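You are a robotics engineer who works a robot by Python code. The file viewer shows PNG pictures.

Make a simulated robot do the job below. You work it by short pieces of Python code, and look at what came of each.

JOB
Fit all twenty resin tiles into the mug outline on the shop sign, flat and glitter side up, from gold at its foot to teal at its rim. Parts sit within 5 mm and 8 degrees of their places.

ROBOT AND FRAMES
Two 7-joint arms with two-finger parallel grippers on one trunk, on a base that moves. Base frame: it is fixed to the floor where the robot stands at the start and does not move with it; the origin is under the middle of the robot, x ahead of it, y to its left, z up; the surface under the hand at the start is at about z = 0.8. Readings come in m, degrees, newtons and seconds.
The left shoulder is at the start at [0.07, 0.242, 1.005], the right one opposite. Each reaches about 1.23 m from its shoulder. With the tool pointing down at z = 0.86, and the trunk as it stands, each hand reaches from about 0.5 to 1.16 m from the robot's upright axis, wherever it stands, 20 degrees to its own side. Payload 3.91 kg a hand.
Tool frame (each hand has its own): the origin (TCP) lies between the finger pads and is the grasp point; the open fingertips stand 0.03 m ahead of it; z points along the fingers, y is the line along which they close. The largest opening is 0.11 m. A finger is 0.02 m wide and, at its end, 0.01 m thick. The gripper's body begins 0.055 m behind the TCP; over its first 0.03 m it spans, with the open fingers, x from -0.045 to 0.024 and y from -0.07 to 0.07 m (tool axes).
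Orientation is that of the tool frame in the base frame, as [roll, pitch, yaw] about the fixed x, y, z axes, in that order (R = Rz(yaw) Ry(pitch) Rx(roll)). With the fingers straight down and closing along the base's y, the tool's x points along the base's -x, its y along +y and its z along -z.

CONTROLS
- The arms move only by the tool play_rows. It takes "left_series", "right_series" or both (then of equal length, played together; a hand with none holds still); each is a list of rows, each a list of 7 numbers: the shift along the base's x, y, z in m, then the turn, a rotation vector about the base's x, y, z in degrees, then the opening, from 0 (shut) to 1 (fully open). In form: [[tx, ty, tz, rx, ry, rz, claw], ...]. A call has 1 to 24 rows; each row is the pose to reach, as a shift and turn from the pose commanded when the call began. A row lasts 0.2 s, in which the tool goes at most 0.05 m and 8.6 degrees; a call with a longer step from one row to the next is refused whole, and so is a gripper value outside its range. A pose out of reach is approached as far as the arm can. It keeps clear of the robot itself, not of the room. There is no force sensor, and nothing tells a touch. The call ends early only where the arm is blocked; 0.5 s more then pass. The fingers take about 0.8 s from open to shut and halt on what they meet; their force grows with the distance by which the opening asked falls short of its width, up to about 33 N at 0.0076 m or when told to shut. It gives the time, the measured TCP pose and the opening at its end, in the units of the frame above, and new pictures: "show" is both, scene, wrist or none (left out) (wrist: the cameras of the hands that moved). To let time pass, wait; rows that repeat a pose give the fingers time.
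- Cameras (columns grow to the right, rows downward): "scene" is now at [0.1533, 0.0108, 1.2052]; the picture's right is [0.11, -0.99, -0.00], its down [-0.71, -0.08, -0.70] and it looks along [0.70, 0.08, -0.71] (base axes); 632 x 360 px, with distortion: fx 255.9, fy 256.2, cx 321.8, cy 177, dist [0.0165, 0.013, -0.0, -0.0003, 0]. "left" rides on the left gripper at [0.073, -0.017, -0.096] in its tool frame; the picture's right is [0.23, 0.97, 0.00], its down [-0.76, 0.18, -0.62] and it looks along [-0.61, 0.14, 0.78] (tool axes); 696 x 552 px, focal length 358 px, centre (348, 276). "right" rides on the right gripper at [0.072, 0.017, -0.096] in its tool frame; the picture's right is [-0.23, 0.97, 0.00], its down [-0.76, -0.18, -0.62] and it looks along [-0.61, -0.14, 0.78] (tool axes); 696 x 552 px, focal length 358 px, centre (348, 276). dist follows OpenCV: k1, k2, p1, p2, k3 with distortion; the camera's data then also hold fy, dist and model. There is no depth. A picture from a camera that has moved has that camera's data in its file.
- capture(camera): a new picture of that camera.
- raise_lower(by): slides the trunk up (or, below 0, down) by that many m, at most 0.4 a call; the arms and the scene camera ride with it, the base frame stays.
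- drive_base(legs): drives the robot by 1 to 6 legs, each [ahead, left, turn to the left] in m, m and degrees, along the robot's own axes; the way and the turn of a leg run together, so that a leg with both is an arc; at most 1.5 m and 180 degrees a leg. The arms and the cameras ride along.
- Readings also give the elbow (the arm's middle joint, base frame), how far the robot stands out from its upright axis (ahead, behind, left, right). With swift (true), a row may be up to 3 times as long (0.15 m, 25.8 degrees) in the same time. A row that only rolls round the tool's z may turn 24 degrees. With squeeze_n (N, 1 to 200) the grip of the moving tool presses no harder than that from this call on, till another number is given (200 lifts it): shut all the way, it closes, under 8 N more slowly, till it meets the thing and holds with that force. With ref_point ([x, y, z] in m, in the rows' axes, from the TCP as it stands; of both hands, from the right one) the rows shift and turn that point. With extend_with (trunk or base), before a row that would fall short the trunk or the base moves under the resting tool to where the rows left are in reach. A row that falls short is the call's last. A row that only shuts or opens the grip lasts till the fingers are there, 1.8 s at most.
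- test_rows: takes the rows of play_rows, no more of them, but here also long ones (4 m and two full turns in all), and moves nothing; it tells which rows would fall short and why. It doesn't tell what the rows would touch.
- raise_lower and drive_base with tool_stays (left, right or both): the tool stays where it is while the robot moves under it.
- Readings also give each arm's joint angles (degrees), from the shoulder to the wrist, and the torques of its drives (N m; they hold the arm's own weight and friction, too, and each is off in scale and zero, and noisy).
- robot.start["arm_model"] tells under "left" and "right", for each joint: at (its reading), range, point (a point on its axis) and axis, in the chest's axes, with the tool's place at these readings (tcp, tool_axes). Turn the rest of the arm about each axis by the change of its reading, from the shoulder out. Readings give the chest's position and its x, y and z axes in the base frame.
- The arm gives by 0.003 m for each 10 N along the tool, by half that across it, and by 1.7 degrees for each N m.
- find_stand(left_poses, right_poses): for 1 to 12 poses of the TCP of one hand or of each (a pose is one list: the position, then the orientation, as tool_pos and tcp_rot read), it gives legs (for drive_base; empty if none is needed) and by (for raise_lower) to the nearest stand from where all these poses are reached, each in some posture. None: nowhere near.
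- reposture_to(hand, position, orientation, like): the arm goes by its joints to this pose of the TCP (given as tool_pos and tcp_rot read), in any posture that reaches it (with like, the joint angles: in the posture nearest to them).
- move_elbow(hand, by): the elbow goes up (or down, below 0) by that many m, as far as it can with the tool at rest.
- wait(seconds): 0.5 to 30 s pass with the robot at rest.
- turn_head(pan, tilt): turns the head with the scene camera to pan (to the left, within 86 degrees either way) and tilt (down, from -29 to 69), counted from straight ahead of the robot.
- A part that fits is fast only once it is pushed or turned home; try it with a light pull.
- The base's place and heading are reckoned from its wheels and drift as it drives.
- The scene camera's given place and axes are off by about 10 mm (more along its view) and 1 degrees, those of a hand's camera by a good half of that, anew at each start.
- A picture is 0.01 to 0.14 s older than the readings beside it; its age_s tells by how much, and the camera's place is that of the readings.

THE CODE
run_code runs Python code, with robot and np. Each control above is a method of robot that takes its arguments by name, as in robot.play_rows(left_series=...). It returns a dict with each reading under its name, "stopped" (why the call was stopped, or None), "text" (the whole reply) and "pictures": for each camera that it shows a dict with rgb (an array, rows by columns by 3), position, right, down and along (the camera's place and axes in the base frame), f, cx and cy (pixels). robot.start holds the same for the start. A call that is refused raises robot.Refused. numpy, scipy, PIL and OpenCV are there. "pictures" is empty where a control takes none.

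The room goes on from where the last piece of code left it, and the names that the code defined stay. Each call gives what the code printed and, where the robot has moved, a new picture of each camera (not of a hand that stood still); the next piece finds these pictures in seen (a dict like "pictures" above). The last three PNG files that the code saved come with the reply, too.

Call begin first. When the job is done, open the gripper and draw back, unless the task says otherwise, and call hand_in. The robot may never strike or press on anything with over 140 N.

Request:
begin()

```text
The code runs in /workdir/runs/start0.
clock: 0.0
left_tool_pos: [0.8087, 0.4017, 1.1044]
left_tcp_rot: [-180.0, 0.0, 180.0]
left_width: 0.1102
left_joint angles: [100.7, 52.1, -72.8, 87.8, 95.8, -115.4, 38.0]
left_joint torques: [44.67, -3.63, 14.34, 2.55, 0.42, 0.01, 0.1]
left_elbow: [0.421, 0.648, 1.0822]
right_tool_pos: [0.7275, -0.297, 1.0449]
right_tcp_rot: [-179.9, 0.1, -179.9]
right_width: 0.11
right_joint angles: [90.0, 51.7, -63.4, 105.3, -82.9, 115.3, -124.9]
right_joint torques: [44.92, 4.36, 14.19, 0.35, 0.28, 0.01, -0.3]
right_elbow: [0.4292, -0.6459, 1.0239]
trunk travel left (down, up): [-0.45, 0.49]
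robot x, y, heading: [-0.0003, -0.0015, -0.0]
stands out: [0.877, 0.27, 0.739, 0.742]
chest position: [0.0101, 0.0013, 1.0044]
chest axes: [[1.0, 0.0, -0.0097], [0.0, 1.0, -0.0003], [0.0097, 0.0003, 1.0]]
head pan, tilt: [6.5, 44.9]
at 0 s; pictures: scene, right, left
```

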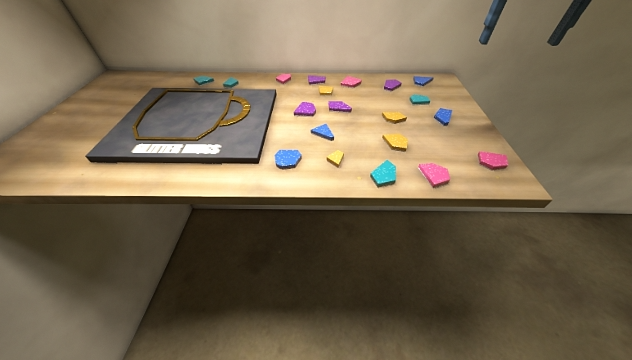

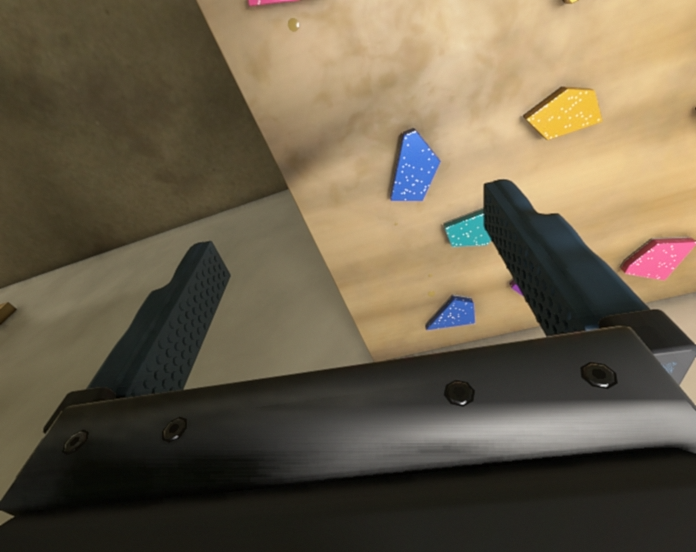

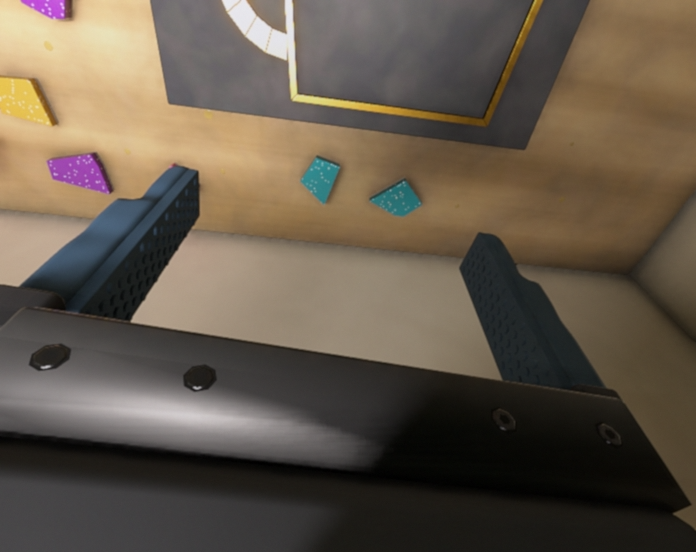

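```python
import cv2, time, json
from PIL import Image
s=robot.start
for k,v in s.items():
    if k not in('pictures','text'): print(k,v)
for c,p in s['pictures'].items():
    print(c,{k:v for k,v in p.items() if k!='rgb'})
im=s['pictures']['scene']['rgb']
Image.fromarray(im[50:220,60:560]).resize((1750,595),Image.LANCZOS).save('a.png')
```

```text
stopped None
clock 0.0
left_tool_pos [0.8087, 0.4017, 1.1044]
left_tcp_rot [-180.0, 0.0, 180.0]
left_width 0.1102
left_joint angles [100.7, 52.1, -72.8, 87.8, 95.8, -115.4, 38.0]
left_joint torques [44.67, -3.63, 14.34, 2.55, 0.42, 0.01, 0.1]
left_elbow [0.421, 0.648, 1.0822]
right_tool_pos [0.7275, -0.297, 1.0449]
right_tcp_rot [-179.9, 0.1, -179.9]
right_width 0.11
right_joint angles [90.0, 51.7, -63.4, 105.3, -82.9, 115.3, -124.9]
right_joint torques [44.92, 4.36, 14.19, 0.35, 0.28, 0.01, -0.3]
right_elbow [0.4292, -0.6459, 1.0239]
trunk travel left (down, up) [-0.45, 0.49]
robot x, y, heading [-0.0003, -0.0015, -0.0]
stands out [0.877, 0.27, 0.739, 0.742]
chest position [0.0101, 0.0013, 1.0044]
chest axes [[1.0, 0.0, -0.0097], [0.0, 1.0, -0.0003], [0.0097, 0.0003, 1.0]]
head pan, tilt [6.5, 44.9]
arm_model {'left': {'at': [100.68, 52.11, -72.78, 87.79, 95.83, -115.39, 37.97], 'range': [[-66.0, 170.0], [-23.0, 147.0], [-147.0, 147.0], [2.0, 144.0], [-164.0, 164.0], [-115.0, 115.0], [-172.0, 172.0]], 'point': [[0.0602, 0.1555, 0.0014], [0.0602, 0.2422, 0.0014], [0.1579, 0.3702, 0.0209], [0.4113, 0.6472, 0.0825], [0.5451, 0.5885, 0.1569], [0.7842, 0.3997, 0.3067], [0.7852, 0.3998, 0.2517]], 'axis': [[0.0, -1.0, -0.0003], [-0.1949, -0.0003, 0.9808], [-0.6023, -0.7892, -0.12], [0.4154, -0.1815, -0.8913], [-0.7043, 0.5559, -0.4415], [-0.6149, -0.7885, -0.012], [-0.0184, -0.0008, 0.9998]], 'slides': [False, False, False, False,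 False, False, False], 'tcp': [0.7877, 0.3999, 0.1168], 'tool_axes': [[-0.9998, -0.0002, -0.0184], [-0.0003, 1.0, 0.0008], [0.0184, 0.0008, -0.9998]]}, 'right': {'at': [90.01, 51.67, -63.41, 105.32, -82.94, 115.32, -124.86], 'range': [[-66.0, 170.0], [-23.0, 147.0], [-147.0, 147.0], [2.0, 144.0], [-164.0, 164.0], [-115.0, 115.0], [-172.0, 172.0]], 'point': [[0.0602, -0.1562, 0.0013], [0.0602, -0.2428, 0.0013], [0.1608, -0.3701, 0.0022], [0.4214, -0.6465, 0.0213], [0.5317, -0.5507, 0.0958], [0.7043, -0.2988, 0.2441], [0.7054, -0.2988, 0.1891]], 'axis': [[0.0, -1.0, -0.0003], [0.0099, 0.0003, -1.0], [0.6201, -0.7845, 0.0059], [-0.36, -0.2779, 0.8906], [0.5085, 0.7419, 0.437], [-0.8205, 0.5714, -0.0154], [0.0186, -0.0002, -0.9998]], 'slides': [False, False, False, False, False, False, False], 'tcp': [0.7079, -0.2988, 0.0542], 'tool_axes': [[-0.9998, -0.0002, -0.0186], [-0.0002, 1.0, -0.0002], [0.0186, -0.0002, -0.9998]]}}
scene {'position': array([0.1533, 0.0108, 1.2052]), 'right': array([ 1.134e-01, -9.935e-01, -8.000e-04]), 'down': array([-0.7079, -0.0803, -0.7017]), 'along': array([ 0.6971,  0.0801, -0.7124]), 'f': 255.9, 'cx': 321.8, 'cy': 177.0, 'fy': 256.2, 'dist': array([ 0.0165,  0.013 , -0.    , -0.0003,  0.    ]), 'model': 'radial', 'age_s': 0.038}
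right {'position': array([ 0.6554, -0.2811,  1.14  ]), 'right': array([ 0.2261,  0.9741, -0.0016]), 'down': array([ 0.7625, -0.176 ,  0.6227]), 'along': array([ 0.6063, -0.142 , -0.7824]), 'f': 357.5, 'cx': 348.0, 'cy': 276.0, 'age_s': 0.047}
left {'position': array([0.737 , 0.3836, 1.2005]), 'right': array([-2.279e-01,  9.737e-01,  3.000e-04]), 'down': array([0.7611, 0.178 , 0.6238]), 'along': array([ 0.6073,  0.1424, -0.7817]), 'f': 357.5, 'cx': 348.0, 'cy': 276.0, 'age_s': 0.022}
at 0 s; pictures: a.png
```

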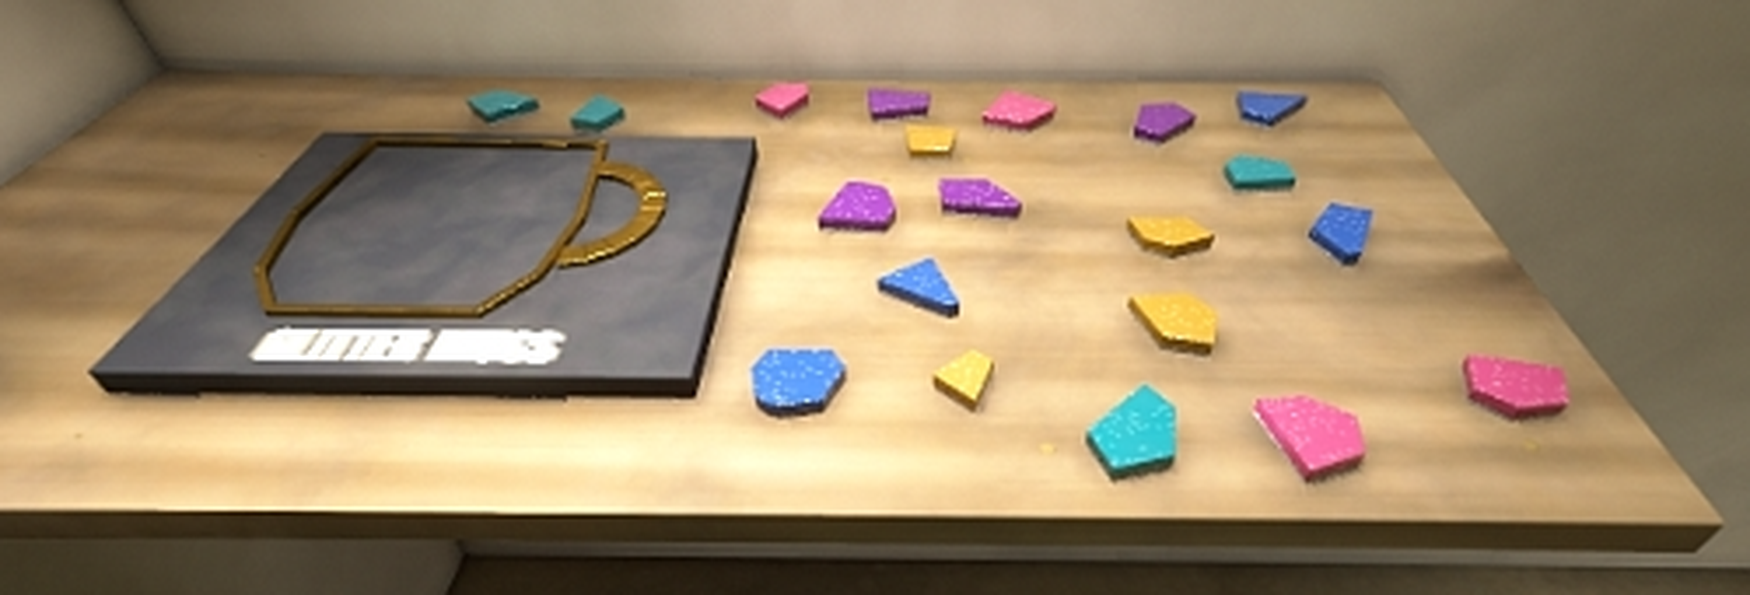

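```python
from scipy.spatial.transform import Rotation as Rot
import pickle, os
np.set_printoptions(precision=4,suppress=True,linewidth=150)
def camR(p): return np.stack([p['right'],p['down'],p['along']],1).astype(float)
def rays(p,uv):
    uv=np.asarray(uv,float).reshape(-1,2)
    if 'dist' in p:
        K=np.array([[p['f'],0,p['cx']],[0,p['fy'],p['cy']],[0,0,1]])
        n=cv2.undistortPoints(uv.reshape(-1,1,2),K,np.array(p['dist'])).reshape(-1,2)
    else: n=(uv-[p['cx'],p['cy']])/p['f']
    return np.c_[n,np.ones(len(n))]@camR(p).T
def onz(p,uv,z):
    d=rays(p,uv); t=(z-p['position'][2])/d[:,2]
    return p['position']+d*t[:,None]
sc=s['pictures']['scene']
pts={'tblFR':(551,200),'tblBR':(455,73),'tblBL':(106,70),'signFL':(86,156),'signFR':(259,158),'signBR':(276,89),'signBL':(152,88),'mugTL':(166,91),'mugTR':(232,91),'mugBL':(137,139),'mugBR':(198,140)}
for k,v in pts.items(): print(k,onz(sc,v,0.8 if 'tbl' in k else 0.815))
tl=[(204,80),(231,82),(284,78),(317,79),(351,81),(392,84),(423,80),(326,90),(420,99),(305,108),(340,106),(394,116),(443,116),(323,131),(396,142),(288,158),(336,157),(384,173),(435,174),(493,160)]
print(onz(sc,tl,0.808))
print(os.listdir('.'))
```

```text
tblFR [[ 0.5373 -0.4072  0.8   ]]
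tblBR [[ 1.1324 -0.3658  0.8   ]]
tblBL [[1.0033 0.8975 0.8   ]]
signFL [[0.5413 0.5951 0.815 ]]
signFR [[0.5799 0.2056 0.815 ]]
signBR [[0.9134 0.2463 0.815 ]]
signBL [[0.8699 0.6384 0.815 ]]
mugTL [[0.8571 0.5851 0.815 ]]
mugTR [[0.8836 0.3815 0.815 ]]
mugBL [[0.6145 0.5234 0.815 ]]
mugBR [[0.6284 0.3745 0.815 ]]
[[ 0.9606  0.5105  0.808 ]
 [ 0.9578  0.4141  0.808 ]
 [ 1.0097  0.242   0.808 ]
 [ 1.0153  0.1263  0.808 ]
 [ 1.013   0.0082  0.808 ]
 [ 1.0052 -0.1298  0.808 ]
 [ 1.046  -0.2375  0.808 ]
 [ 0.939   0.087   0.808 ]
 [ 0.9119 -0.2078  0.808 ]
 [ 0.8209  0.1373  0.808 ]
 [ 0.8439  0.0351  0.808 ]
 [ 0.8061 -0.1205  0.808 ]
 [ 0.8205 -0.2574  0.808 ]
 [ 0.7118  0.0716  0.808 ]
 [ 0.6854 -0.1158  0.808 ]
 [ 0.5952  0.1415  0.808 ]
 [ 0.6115  0.0297  0.808 ]
 [ 0.5698 -0.0797  0.808 ]
 [ 0.5791 -0.1905  0.808 ]
 [ 0.641  -0.3306  0.808 ]]
['now.json', '.link', '.new', 'a.png', '.mark', '.shown', 'printed.txt', 'pics']
at 0 s; pictures: none, as the robot has not moved
```

```python
R0=Rot.from_euler('xyz',[180,0,180],degrees=True)
def Rdown(yaw=0,tilt=0): return Rot.from_euler('z',yaw,degrees=True)*Rot.from_euler('y',tilt,degrees=True)*R0
last=dict(robot.start)
def meas(h,r=None):
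    r=r or last
    return np.array(r[h+'_tool_pos'],float),Rot.from_euler('xyz',r[h+'_tcp_rot'],degrees=True)
cmd={h:list(meas(h))+[1.0] for h in('left','right')}
def upd(r):
    for k,v in r.items():
        if k!='pictures': last[k]=v
    return r
def mkrows(h,wps,step=0.04,ang=7.5):
    p0,Q0,g0=cmd[h]; p,Q,g=p0,Q0,g0; out=[]
    for w in wps:
        p1=np.array(w[0],float) if w[0] is not None else p
        Q1=w[1] if w[1] is not None else Q
        g1=w[2] if len(w)>2 and w[2] is not None else g
        st=w[3] if len(w)>3 else step
        rv=(Q1*Q.inv()).as_rotvec()
        n=int(max(1,np.ceil(np.linalg.norm(p1-p)/st-1e-9),np.ceil(np.degrees(np.linalg.norm(rv))/ang-1e-9)))
        for i in range(1,n+1):
            out.append((p+(p1-p)*i/n,Rot.from_rotvec(rv*i/n)*Q,g1))
        p,Q,g=p1,Q1,g1
    return out
def rel(h,ab):
    p0,Q0,_=cmd[h]
    return [[*map(float,(p-p0)),*map(float,(Q*Q0.inv()).as_rotvec(degrees=True)),float(g)] for p,Q,g in ab]
class Stop(Exception): pass
def go(h,wps,step=0.04,ang=7.5,show='none',**kw):
    ab=mkrows(h,wps,step,ang)
    while ab:
        ch,ab=ab[:24],ab[24:]
        r=upd(robot.play_rows(**{h+'_series':rel(h,ch)},show=show if not ab else 'none',**kw))
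        pm,Qm=meas(h)
        ep=np.linalg.norm(pm-ch[-1][0]); er=np.degrees((Qm*ch[-1][1].inv()).magnitude())
        if r['stopped'] or ep>0.006 or er>3:
            cmd[h]=[pm,Qm,ch[-1][2]]
            print(r['text']); raise Stop(f'{r["stopped"]} ep {ep:.4f} er {er:.2f}')
        cmd[h]=list(ch[-1])
    return r
def test(h,wps):
    rows=rel(h,[(np.array(w[0],float),w[1],1.0) for w in wps])
    return robot.test_rows(**{h+'_series':rows})
def err(h):
    pm,Qm=meas(h); return (pm-cmd[h][0])*1000,(Qm*cmd[h][1].inv()).as_rotvec(degrees=True)
shots=[]
def snap(h,tag=''):
    r=upd(robot.capture(camera=h)); p=dict(r['pictures'][h]); p['cam']=h; p['tag']=tag
    if h!='scene':
        p['tp'],p['tq']=meas(h); p['w']=last[h+'_width']; p['cmd']=list(cmd[h]); p['q']=last[h+'_joint angles']
    p['id']=len(shots); shots.append(p); return p
t=test('left',[([0.68,0.45,1.0],Rdown(0,10))]); print(t)
```

```text
{'stopped': None, 'text': 'every row is in reach', 'every row is in reach': '', 'pictures': {}}
at 0 s; pictures: scene
```

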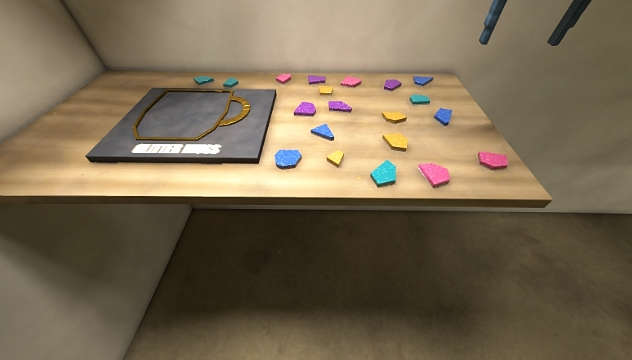

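```python
r=go('left',[([0.68,0.45,1.0],Rdown(0,10))]); print(r['text']); print(err('left'))
p=snap('left'); print({k:v for k,v in p.items() if k!='rgb'})
```

```text
clock: 1.7
left_tool_pos: [0.6962, 0.4441, 1.0125]
left_tcp_rot: [179.9, -8.7, 179.9]
left_width: 0.1102
left_joint angles: [107.5, 65.6, -90.3, 103.3, 106.3, -109.9, 40.4]
left_joint torques: [33.08, -7.07, 15.73, -1.52, 0.62, -0.32, -0.11]
left_elbow: [0.316, 0.7213, 1.0859]
right_tool_pos: [0.7274, -0.2972, 1.0447]
right_tcp_rot: [-179.9, 0.0, -179.9]
right_width: 0.11
right_joint angles: [89.9, 51.6, -63.5, 105.2, -83.0, 115.3, -125.0]
right_joint torques: [44.18, 5.71, 13.14, 1.13, 0.09, 0.08, -0.19]
right_elbow: [0.4316, -0.6464, 1.0218]
left joints allow a turn about the tool's z of: [210.0, -130.0]
trunk travel left (down, up): [-0.451, 0.489]
robot x, y, heading: [-0.0004, -0.0015, -0.0]
stands out: [0.794, 0.27, 0.803, 0.742]
chest position: [0.0097, 0.0001, 1.0051]
chest axes: [[1.0, 0.0005, -0.0086], [-0.0005, 1.0, 0.0], [0.0086, 0.0001, 1.0]]
head pan, tilt: [6.5, 44.9]
stopped in row 5 (left hand): the arm was blocked; the commanded pose is now the measured one
Traceback (most recent call last):
  File "code4", line 2, in <module>
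    r=go('left',[([0.68,0.45,1.0],Rdown(0,10))]); print(r['text']); print(err('left'))
  File "code3", line 39, in go
    print(r['text']); raise Stop(f'{r["stopped"]} ep {ep:.4f} er {er:.2f}')
                      ^^^^^^^^^^^^^^^^^^^^^^^^^^^^^^^^^^^^^^^^^^^^^^^^^^^^^
Stop: stopped in row 5 (left hand): the arm was blocked; the commanded pose is now the measured one ep 0.0213 er 1.31
at 2 s; pictures: scene, left
```

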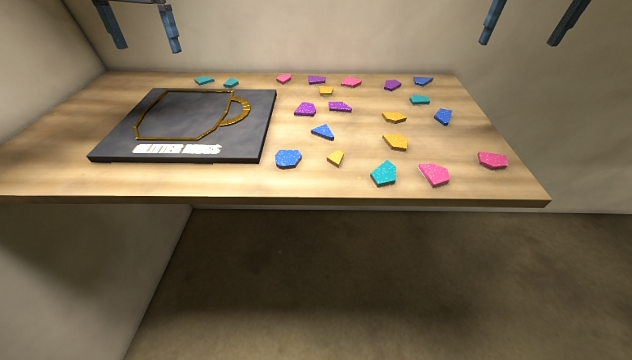

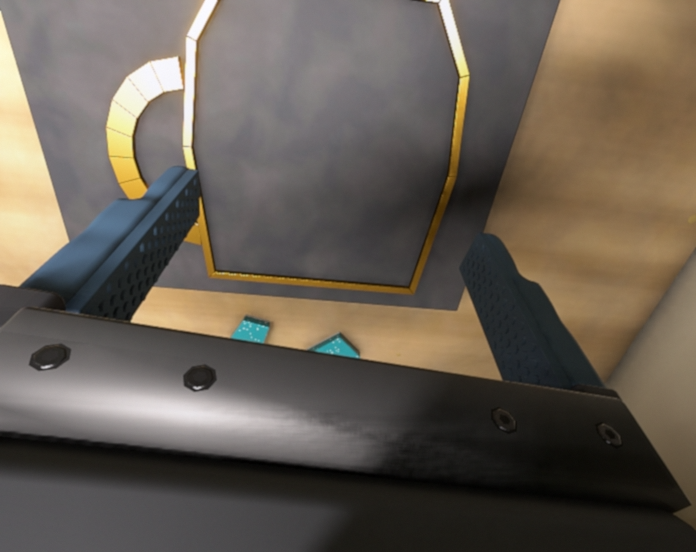

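```python
r=upd(robot.turn_head(pan=60,tilt=30)); p1=r['pictures']['scene']
Image.fromarray(p1['rgb']).resize((1264,720),Image.LANCZOS).save('a.png')
r=upd(robot.turn_head(pan=80,tilt=55)); p2=r['pictures']['scene']
Image.fromarray(p2['rgb']).resize((1264,720),Image.LANCZOS).save('b.png')
```

```text
at 5 s; pictures: scene, a.png, b.png
```

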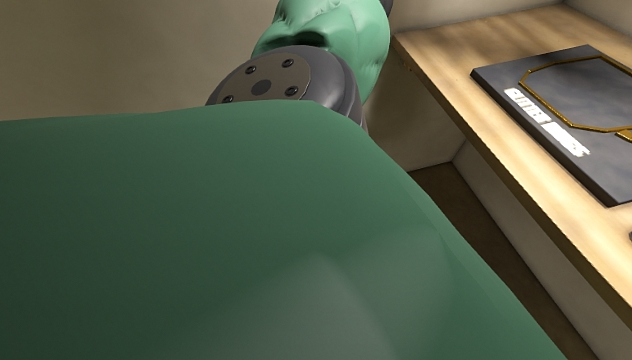

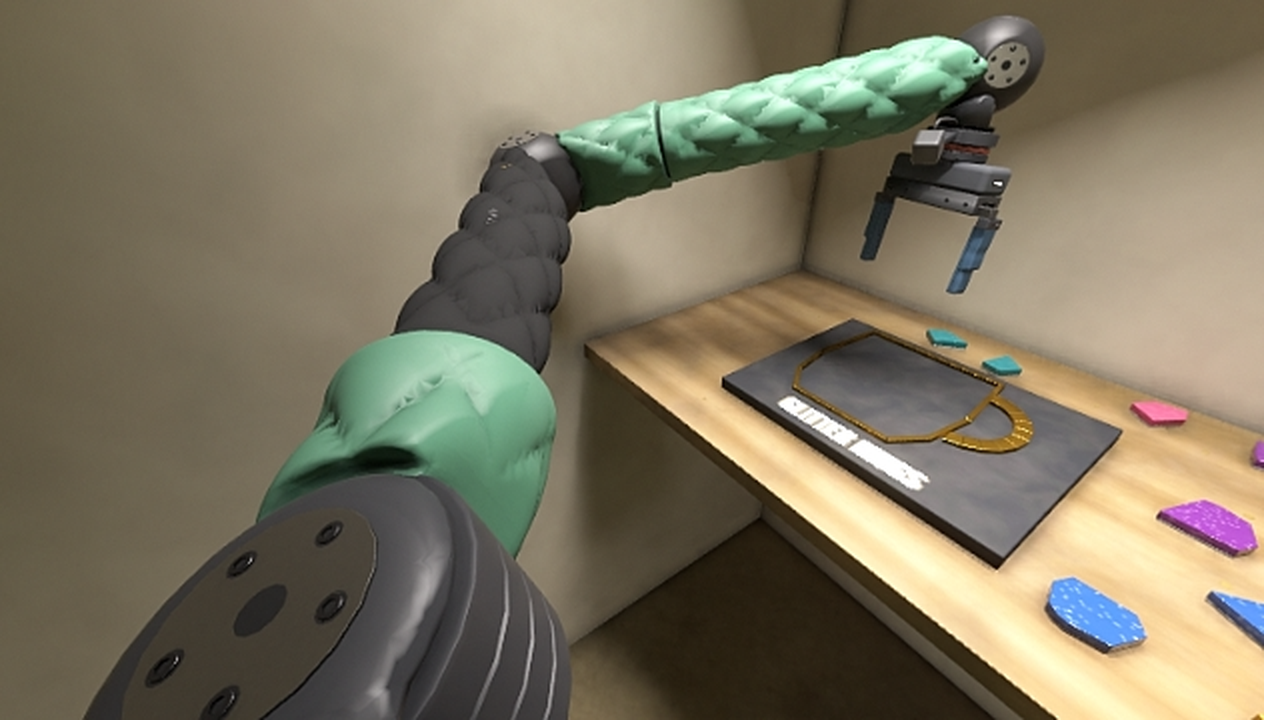

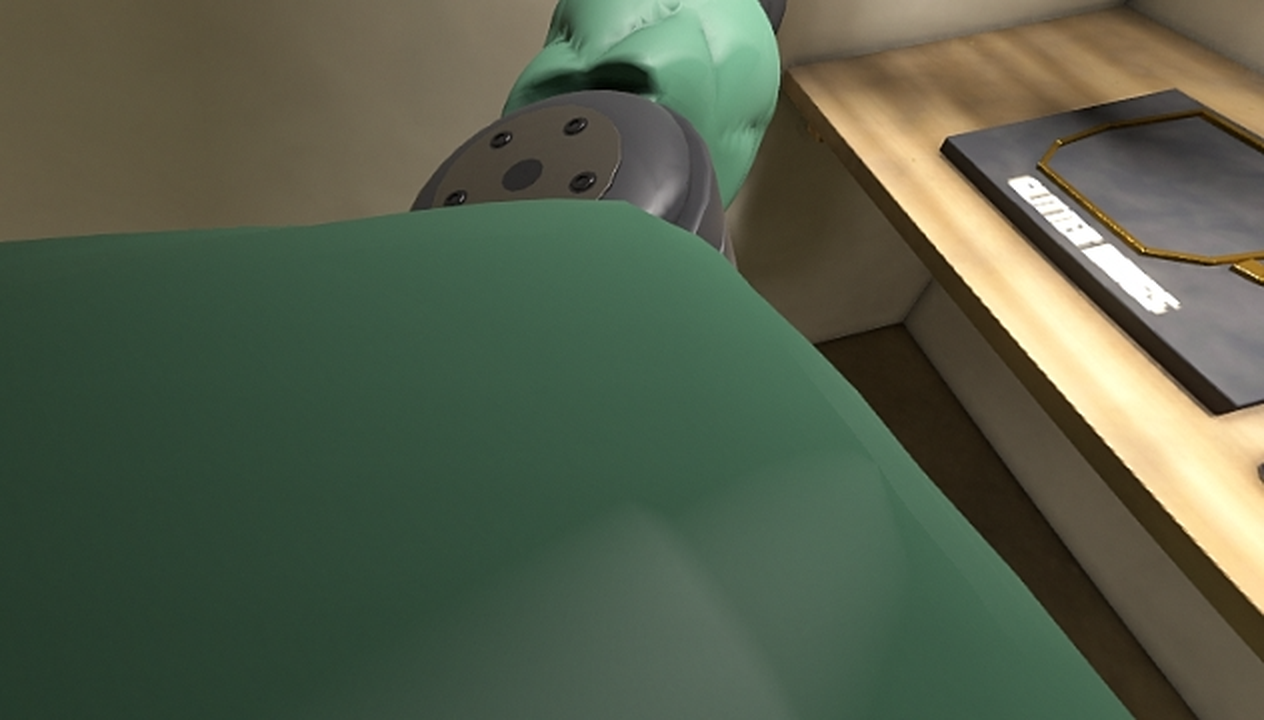

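```python
r=go('left',[([0.76,0.36,1.03],Rdown(0,4))],step=0.025); print(r['left_elbow'],r['stands out'],err('left'))
r=upd(robot.turn_head(pan=-60,tilt=25)); p1=r['pictures']['scene']
Image.fromarray(p1['rgb']).save('a.png')
r=upd(robot.turn_head(pan=-85,tilt=10)); p2=r['pictures']['scene']
Image.fromarray(p2['rgb']).save('b.png')
r=upd(robot.turn_head(pan=-25,tilt=69)); p2=r['pictures']['scene']
```

```text
[0.3895, 0.6696, 1.1041] [0.834, 0.27, 0.753, 0.741] (array([-0.3, -3.4,  0.9]), array([ 0.1992, -0.2003, -0.2136]))
at 12 s; pictures: scene, left, a.png, b.png
```

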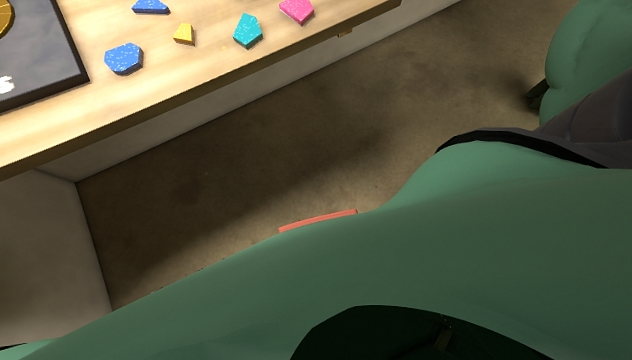

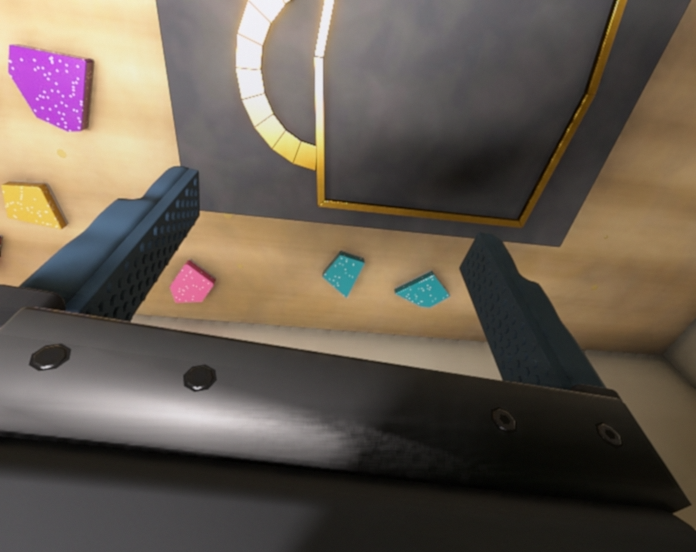

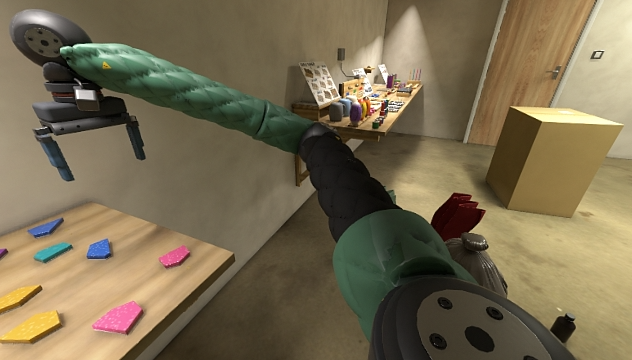

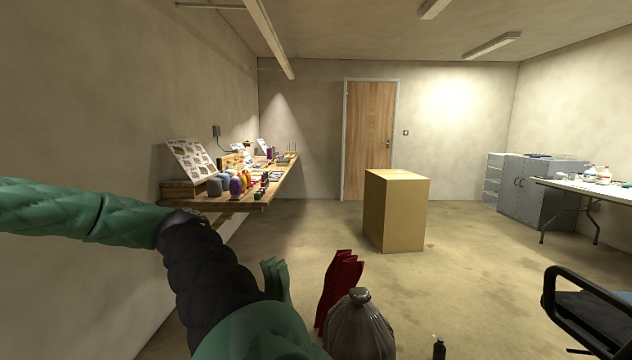

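```python
pa=p1
r=upd(robot.turn_head(pan=-85,tilt=40)); pb=r['pictures']['scene']
Image.fromarray(pb['rgb']).resize((1264,720),Image.LANCZOS).save('a.png')
print('bottle',onz(pa,[(560,343)],0))
print('green bag in down view',onz(p2,[(535,100)],0))
print(last['stands out'])
```

```text
bottle [[-0.4736 -1.3609  0.    ]]
green bag in down view [[ 0.4359 -1.4621  0.    ]]
[0.834, 0.27, 0.753, 0.741]
at 14 s; pictures: scene, a.png
```

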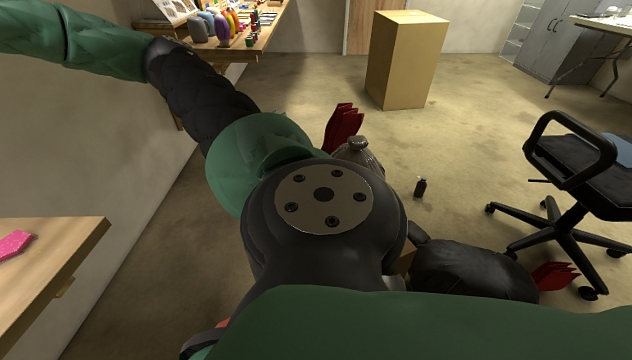

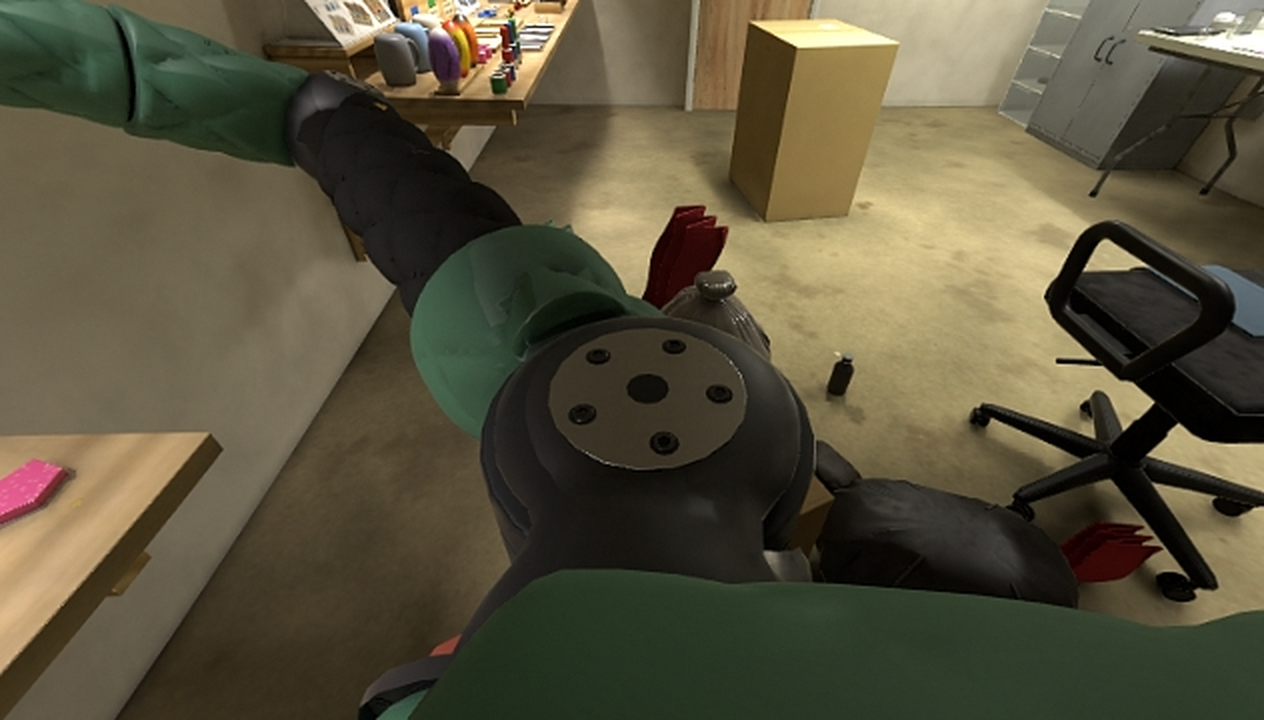

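```python
print(onz(pb,[(405,270),(410,245),(470,290)],0))
for yw in (150,-150):
    print(yw,test('right',[([0.70,-0.45,1.03],Rdown(yw/2)),([0.70,-0.52,1.03],Rdown(yw))])['text'])
```

```text
[[-0.3067 -0.8386  0.    ]
 [-0.3595 -0.9961  0.    ]
 [-0.6012 -0.7644  0.    ]]
150 right hand would fall short: row 1, 2 (row 1: joint 6, 7 at its end (1 is at the shoulder); short by 0.074 m and 35.0 degrees; another posture of the arm reaches the last pose; with extend_with the robot looks for a place from which the rows are in reach)
-150 every row is in reach
at 14 s; pictures: scene
```

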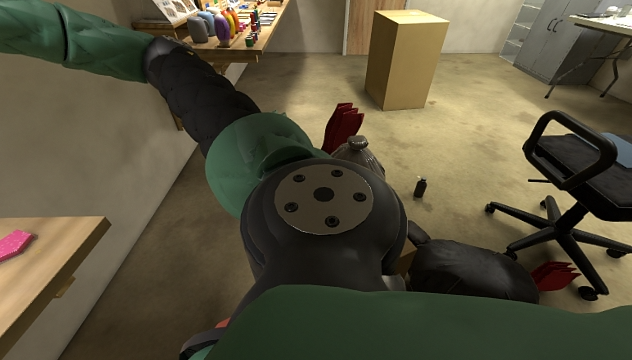

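```python
r=go('right',[([0.70,-0.45,1.03],Rdown(-80)),([0.66,-0.56,1.03],Rdown(-170))],step=0.025); print(r['right_elbow'],r['stands out'],err('right'))
p=snap('right')
im=p['rgb'].copy()
def proj(p,X):
    c=(np.asarray(X,float).reshape(-1,3)-p['position'])@camR(p)
    return c[:,:2]/c[:,2:]*p['f']+[p['cx'],p['cy']]
im=np.ascontiguousarray(np.clip(im*1.6,0,255).astype(np.uint8))
for y in(-0.3,-0.5,-0.7,-0.9):
    for x in(0.4,0.2,0,-0.2,-0.4):
        u=proj(p,[x,y,0])[0].astype(int); cv2.circle(im,tuple(map(int,u)),2,(0,255,255),-1); cv2.putText(im,f'{x},{y}',tuple(map(int,u)),0,0.33,(255,255,0))
Image.fromarray(im).resize((1392,1104)).save('a.png')
```

```text
[0.2241, -0.7606, 1.0522] [0.833, 0.27, 0.752, 0.843] (array([-1.2, -2. ,  1. ]), array([ 0.0813,  0.1157, -0.2001]))
at 20 s; pictures: scene, right, a.png
```

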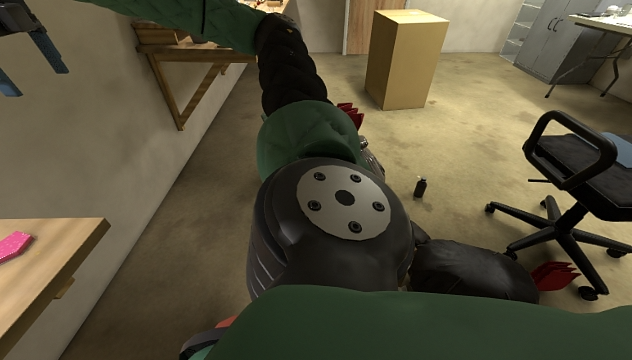

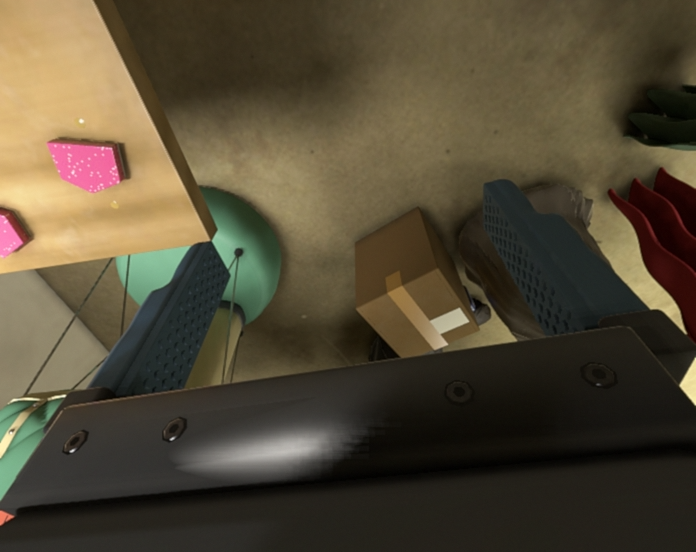

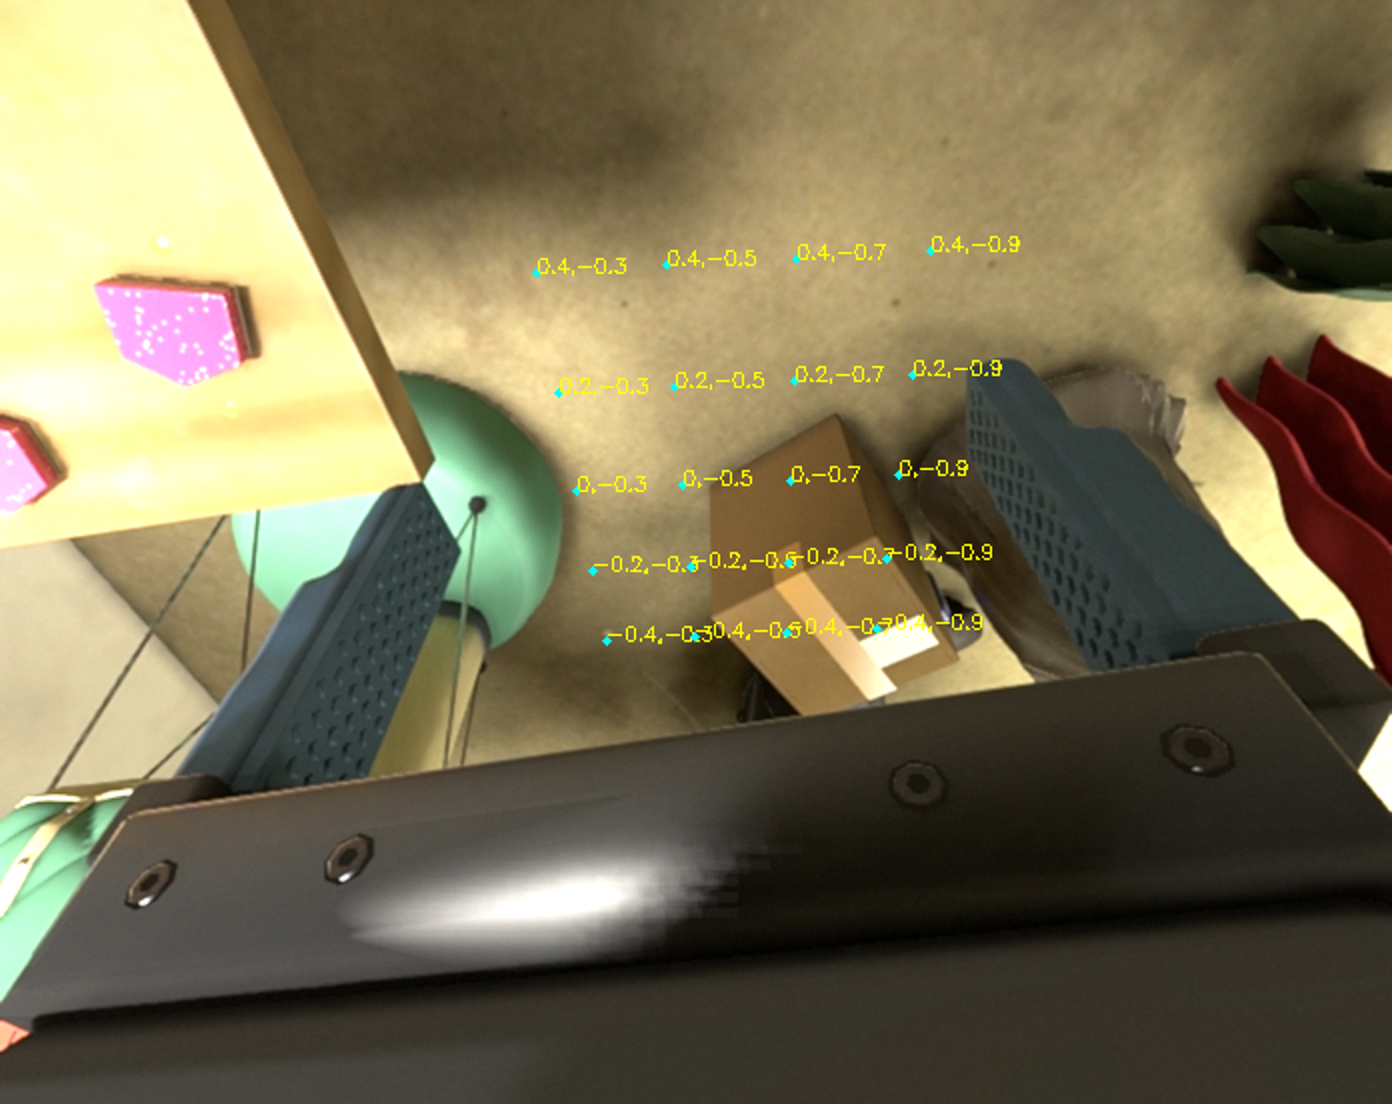

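```python
upd(robot.turn_head(pan=10,tilt=45))
r=upd(robot.drive_base(legs=[[0.07,-0.15,0]])); print(r['text'])
for h in cmd: cmd[h]=list(meas(h))+[1.0]
```

```text
clock: 23.3
left_tool_pos: [0.827, 0.2082, 1.0309]
left_tcp_rot: [-179.9, -3.6, 179.5]
left_width: 0.1102
left_joint angles: [107.2, 56.1, -89.5, 98.7, 104.3, -105.5, 44.5]
left_joint torques: [39.65, -6.92, 15.36, -0.95, 0.51, -0.08, -0.06]
left_elbow: [0.4591, 0.5193, 1.1037]
right_tool_pos: [0.7235, -0.71, 1.0337]
right_tcp_rot: [179.9, -0.1, 9.7]
right_width: 0.11
right_joint angles: [104.7, 76.6, -82.6, 104.7, -81.1, 109.6, 19.9]
right_joint torques: [29.41, -4.01, 13.53, -0.4, 0.13, 0.1, 0.09]
right_elbow: [0.291, -0.9093, 1.0513]
trunk travel left (down, up): [-0.452, 0.488]
robot x, y, heading: [0.0669, -0.1499, -0.2]
stands out: [0.831, 0.27, 0.755, 0.841]
chest position: [0.0743, -0.1485, 1.0069]
chest axes: [[1.0, -0.0043, -0.0073], [0.0043, 1.0, -0.0005], [0.0073, 0.0004, 1.0]]
head pan, tilt: [9.9, 44.9]
at 23 s; pictures: scene, right, left
```

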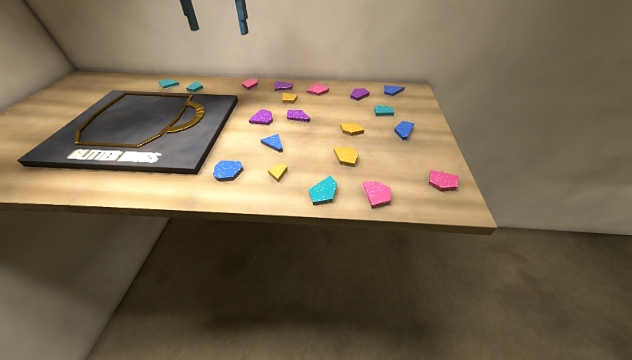

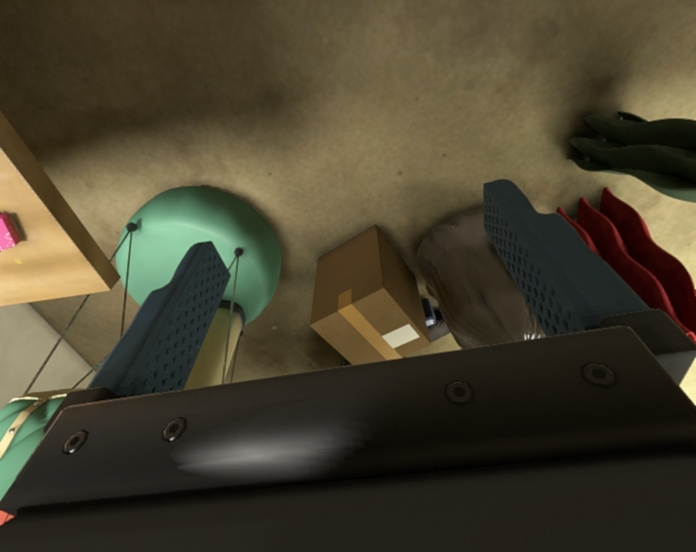

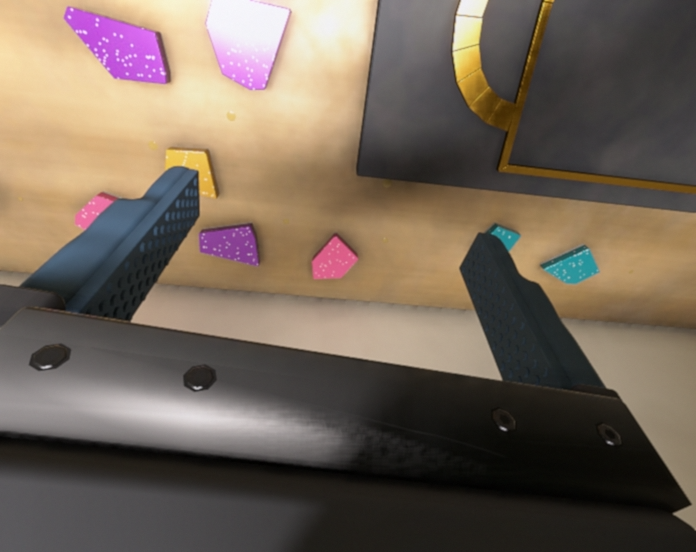

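```python
def look(pos,Q,tag='',step=0.035):
    r=go('left',[(pos,Q)],step=step)
    upd(robot.wait(seconds=0.5))
    p=snap('left',tag); return p
def sheet(ps,name='a.png',cols=3,crop=(0,400),sc=0.75):
    ims=[]
    for p in ps:
        im=np.ascontiguousarray(p['rgb'][crop[0]:crop[1]]); im=cv2.resize(im,None,fx=sc,fy=sc,interpolation=cv2.INTER_AREA)
        cv2.putText(im,str(p['id']),(5,im.shape[0]-8),0,0.7,(255,255,255),2); ims.append(im)
    while len(ims)%cols: ims.append(np.zeros_like(ims[0]))
    Image.fromarray(np.vstack([np.hstack(ims[i:i+cols]) for i in range(0,len(ims),cols)])).save(name)
ps=[]
for pos in [(0.80,0.30,0.96),(0.82,0.47,0.96),(0.73,0.47,0.96),(0.65,0.45,0.96),(0.65,0.28,0.96),(0.65,0.12,0.96)]:
    p=look(pos,Rdown(0,12),'survey'); ps.append(p)
    print(p['id'],last['left_elbow'],last['left_joint angles'],*err('left'),last['chest position'])
sheet(ps)
```

```text
1 [0.4133, 0.5547, 1.0712] [103.5, 62.8, -92.3, 98.0, 104.5, -108.5, 37.6] [ 1.7 -1.4 -0.8] [0.293  0.3003 0.0369] [0.0747, -0.149, 1.0057]
2 [0.3764, 0.5783, 1.0626] [103.2, 67.6, -92.5, 84.5, 97.5, -111.5, 18.4] [ 4.  -2.3  0.1] [0.3906 0.4003 0.0155] [0.0757, -0.1479, 1.0092]
3 [0.2929, 0.6105, 1.0505] [103.6, 77.0, -91.4, 97.8, 99.1, -112.4, 22.8] [ 0.4 -1.4 -2.6] [0.293  0.3003 0.0369] [0.0752, -0.1468, 1.0111]
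4 [0.2318, 0.6282, 1.0349] [103.1, 84.0, -88.8, 109.1, 101.4, -113.8, 27.7] [1.8 0.1 0.8] [0.293  0.3003 0.0369] [0.0746, -0.1481, 1.0112]
5 [0.3166, 0.6014, 1.0531] [104.8, 74.4, -90.4, 119.0, 109.0, -108.5, 48.0] [-0.1 -1.3 -0.7] [0.3908 0.3003 0.0158] [0.0749, -0.1474, 1.0083]
6 [0.4311, 0.5442, 1.0839] [104.0, 60.4, -89.9, 123.0, 113.2, -101.9, 65.2] [ 2.3 -3.1 -0.9] [0.3908 0.3003 0.0158] [0.076, -0.1488, 1.0106]
at 35 s; pictures: scene, left, a.png
```

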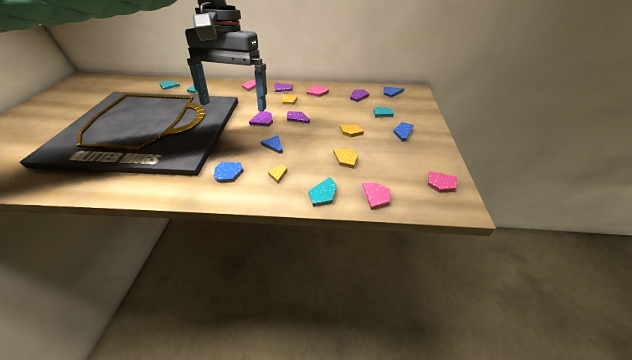

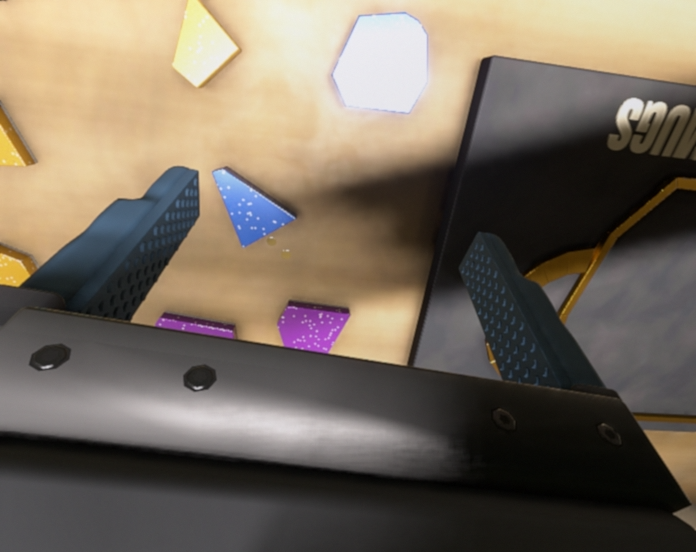

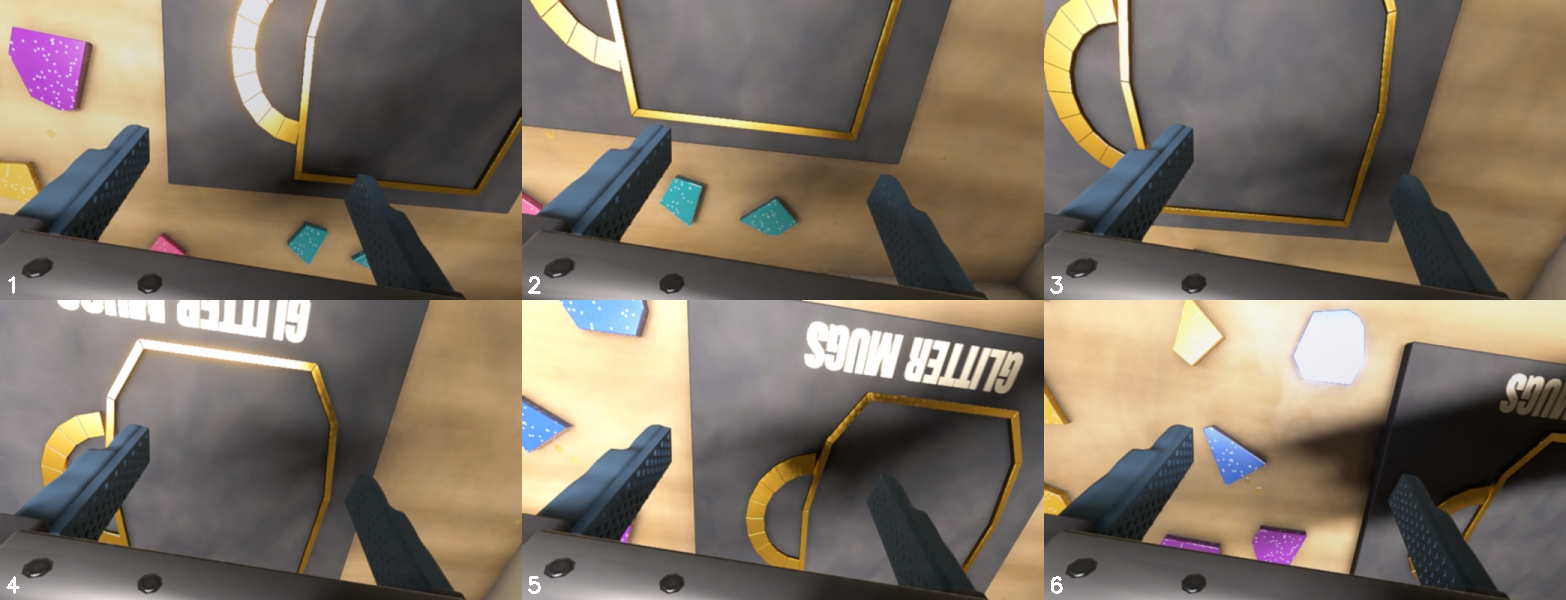

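```python
ps=[]
for pos in [(0.61,0.06,0.96),(0.60,-0.08,0.96),(0.60,-0.20,0.96),(0.66,-0.30,0.96),(0.70,-0.14,0.96),(0.73,0.04,0.96),(0.82,0.10,0.96),(0.81,-0.06,0.96),(0.81,-0.22,0.96),(0.92,-0.20,0.96),(0.92,-0.05,0.96),(0.92,0.08,0.96),(0.91,0.22,0.96),(0.88,0.34,0.96),(0.87,0.46,0.96)]:
    tl_=12 if pos[0]<0.85 else 8
    t=test('left',[(pos,Rdown(0,tl_))])['text']
    if 'every row' not in t: print(pos,t); continue
    p=look(pos,Rdown(0,tl_),'survey'); ps.append(p)
    print(p['id'],last['left_elbow'],last['left_joint angles'],*err('left'),last['chest position'])
sheet(ps,cols=4,sc=0.6)
```

```text
7 [0.4616, 0.5232, 1.0974] [105.0, 56.1, -89.4, 128.0, 116.0, -98.7, 74.2] [ 0.7 -2.8 -1. ] [0.3908 0.3003 0.0158] [0.0751, -0.1498, 1.0119]
8 [0.5591, 0.4134, 1.1256] [105.2, 40.5, -89.2, 125.6, 117.4, -93.0, 86.2] [ 2.2 -1.2  1.5] [0.3908 0.3003 0.0158] [0.0764, -0.1521, 1.0091]
9 [0.6231, 0.3004, 1.1398] [104.8, 26.7, -89.1, 119.4, 117.0, -89.7, 93.0] [ 1.4 -1.  -0.7] [0.3908 0.3003 0.0158] [0.0746, -0.1514, 1.0108]
10 [0.651, 0.2002, 1.1387] [103.8, 15.7, -89.9, 105.4, 115.6, -90.3, 90.1] [-0.9  0.1 -1.1] [0.3908 0.3003 0.0158] [0.0761, -0.1531, 1.0122]
11 [0.6082, 0.3463, 1.1218] [103.5, 31.7, -90.3, 111.1, 114.8, -94.4, 80.5] [-1.3 -1.3 -2.2] [0.3903 0.4007 0.1155] [0.0769, -0.1513, 1.0094]
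12 [0.5135, 0.4749, 1.1013] [104.2, 48.5, -91.6, 112.4, 112.9, -100.0, 65.9] [ 0.5 -1.   0.7] [0.2929 0.4003 0.0366] [0.0762, -0.15, 1.0073]
13 [0.5207, 0.4679, 1.0954] [102.5, 48.0, -92.2, 99.8, 108.8, -102.9, 53.8] [ 2.1 -1.4 -4.3] [ 0.4887  0.2004 -0.0048] [0.0769, -0.1496, 1.0101]
14 [0.5959, 0.3712, 1.107] [101.9, 35.1, -90.9, 99.2, 111.3, -99.5, 65.9] [ 0.1 -3.2 -1.4] [ 0.4887  0.2004 -0.0048] [0.0772, -0.1502, 1.0121]
15 [0.6487, 0.2443, 1.12] [102.3, 20.2, -91.0, 91.3, 112.9, -96.8, 72.6] [-0.2 -2.2 -0.7] [ 0.4887  0.2004 -0.0048] [0.0774, -0.1523, 1.0092]
16 [0.656, 0.2141, 1.1201] [101.9, 16.9, -92.7, 76.2, 107.5, -97.3, 60.1] [ 4.8 -1.  -2.7] [ 0.297   0.2    -0.0423] [0.0766, -0.153, 1.0097]
17 [0.6145, 0.331, 1.1127] [102.0, 30.1, -92.7, 83.8, 106.1, -98.9, 54.7] [ 1.5 -1.9 -0.9] [ 0.297   0.2    -0.0423] [0.0767, -0.1504, 1.0106]
18 [0.5686, 0.4167, 1.099] [102.5, 40.4, -93.4, 86.5, 104.8, -100.6, 47.2] [-2.3 -0.9 -1.6] [ 0.297   0.2    -0.0423] [0.0771, -0.149, 1.0115]
19 [0.5086, 0.4837, 1.0943] [102.9, 49.8, -94.0, 85.9, 102.4, -102.7, 37.1] [ 1.5 -2.6 -2.2] [ 0.297   0.2    -0.0423] [0.0768, -0.1483, 1.0118]
20 [0.4429, 0.5349, 1.0867] [104.4, 58.8, -95.2, 86.1, 100.4, -104.5, 28.3] [ 0.7 -0.7 -0.8] [ 0.297   0.2    -0.0423] [0.0755, -0.148, 1.0088]
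21 [0.4071, 0.5619, 1.0785] [104.8, 63.6, -95.9, 79.7, 97.2, -105.8, 16.8] [ 2.1 -3.1 -1.7] [ 0.198   0.2    -0.0282] [0.0753, -0.1481, 1.0105]
at 63 s; pictures: scene, left, a.png
```

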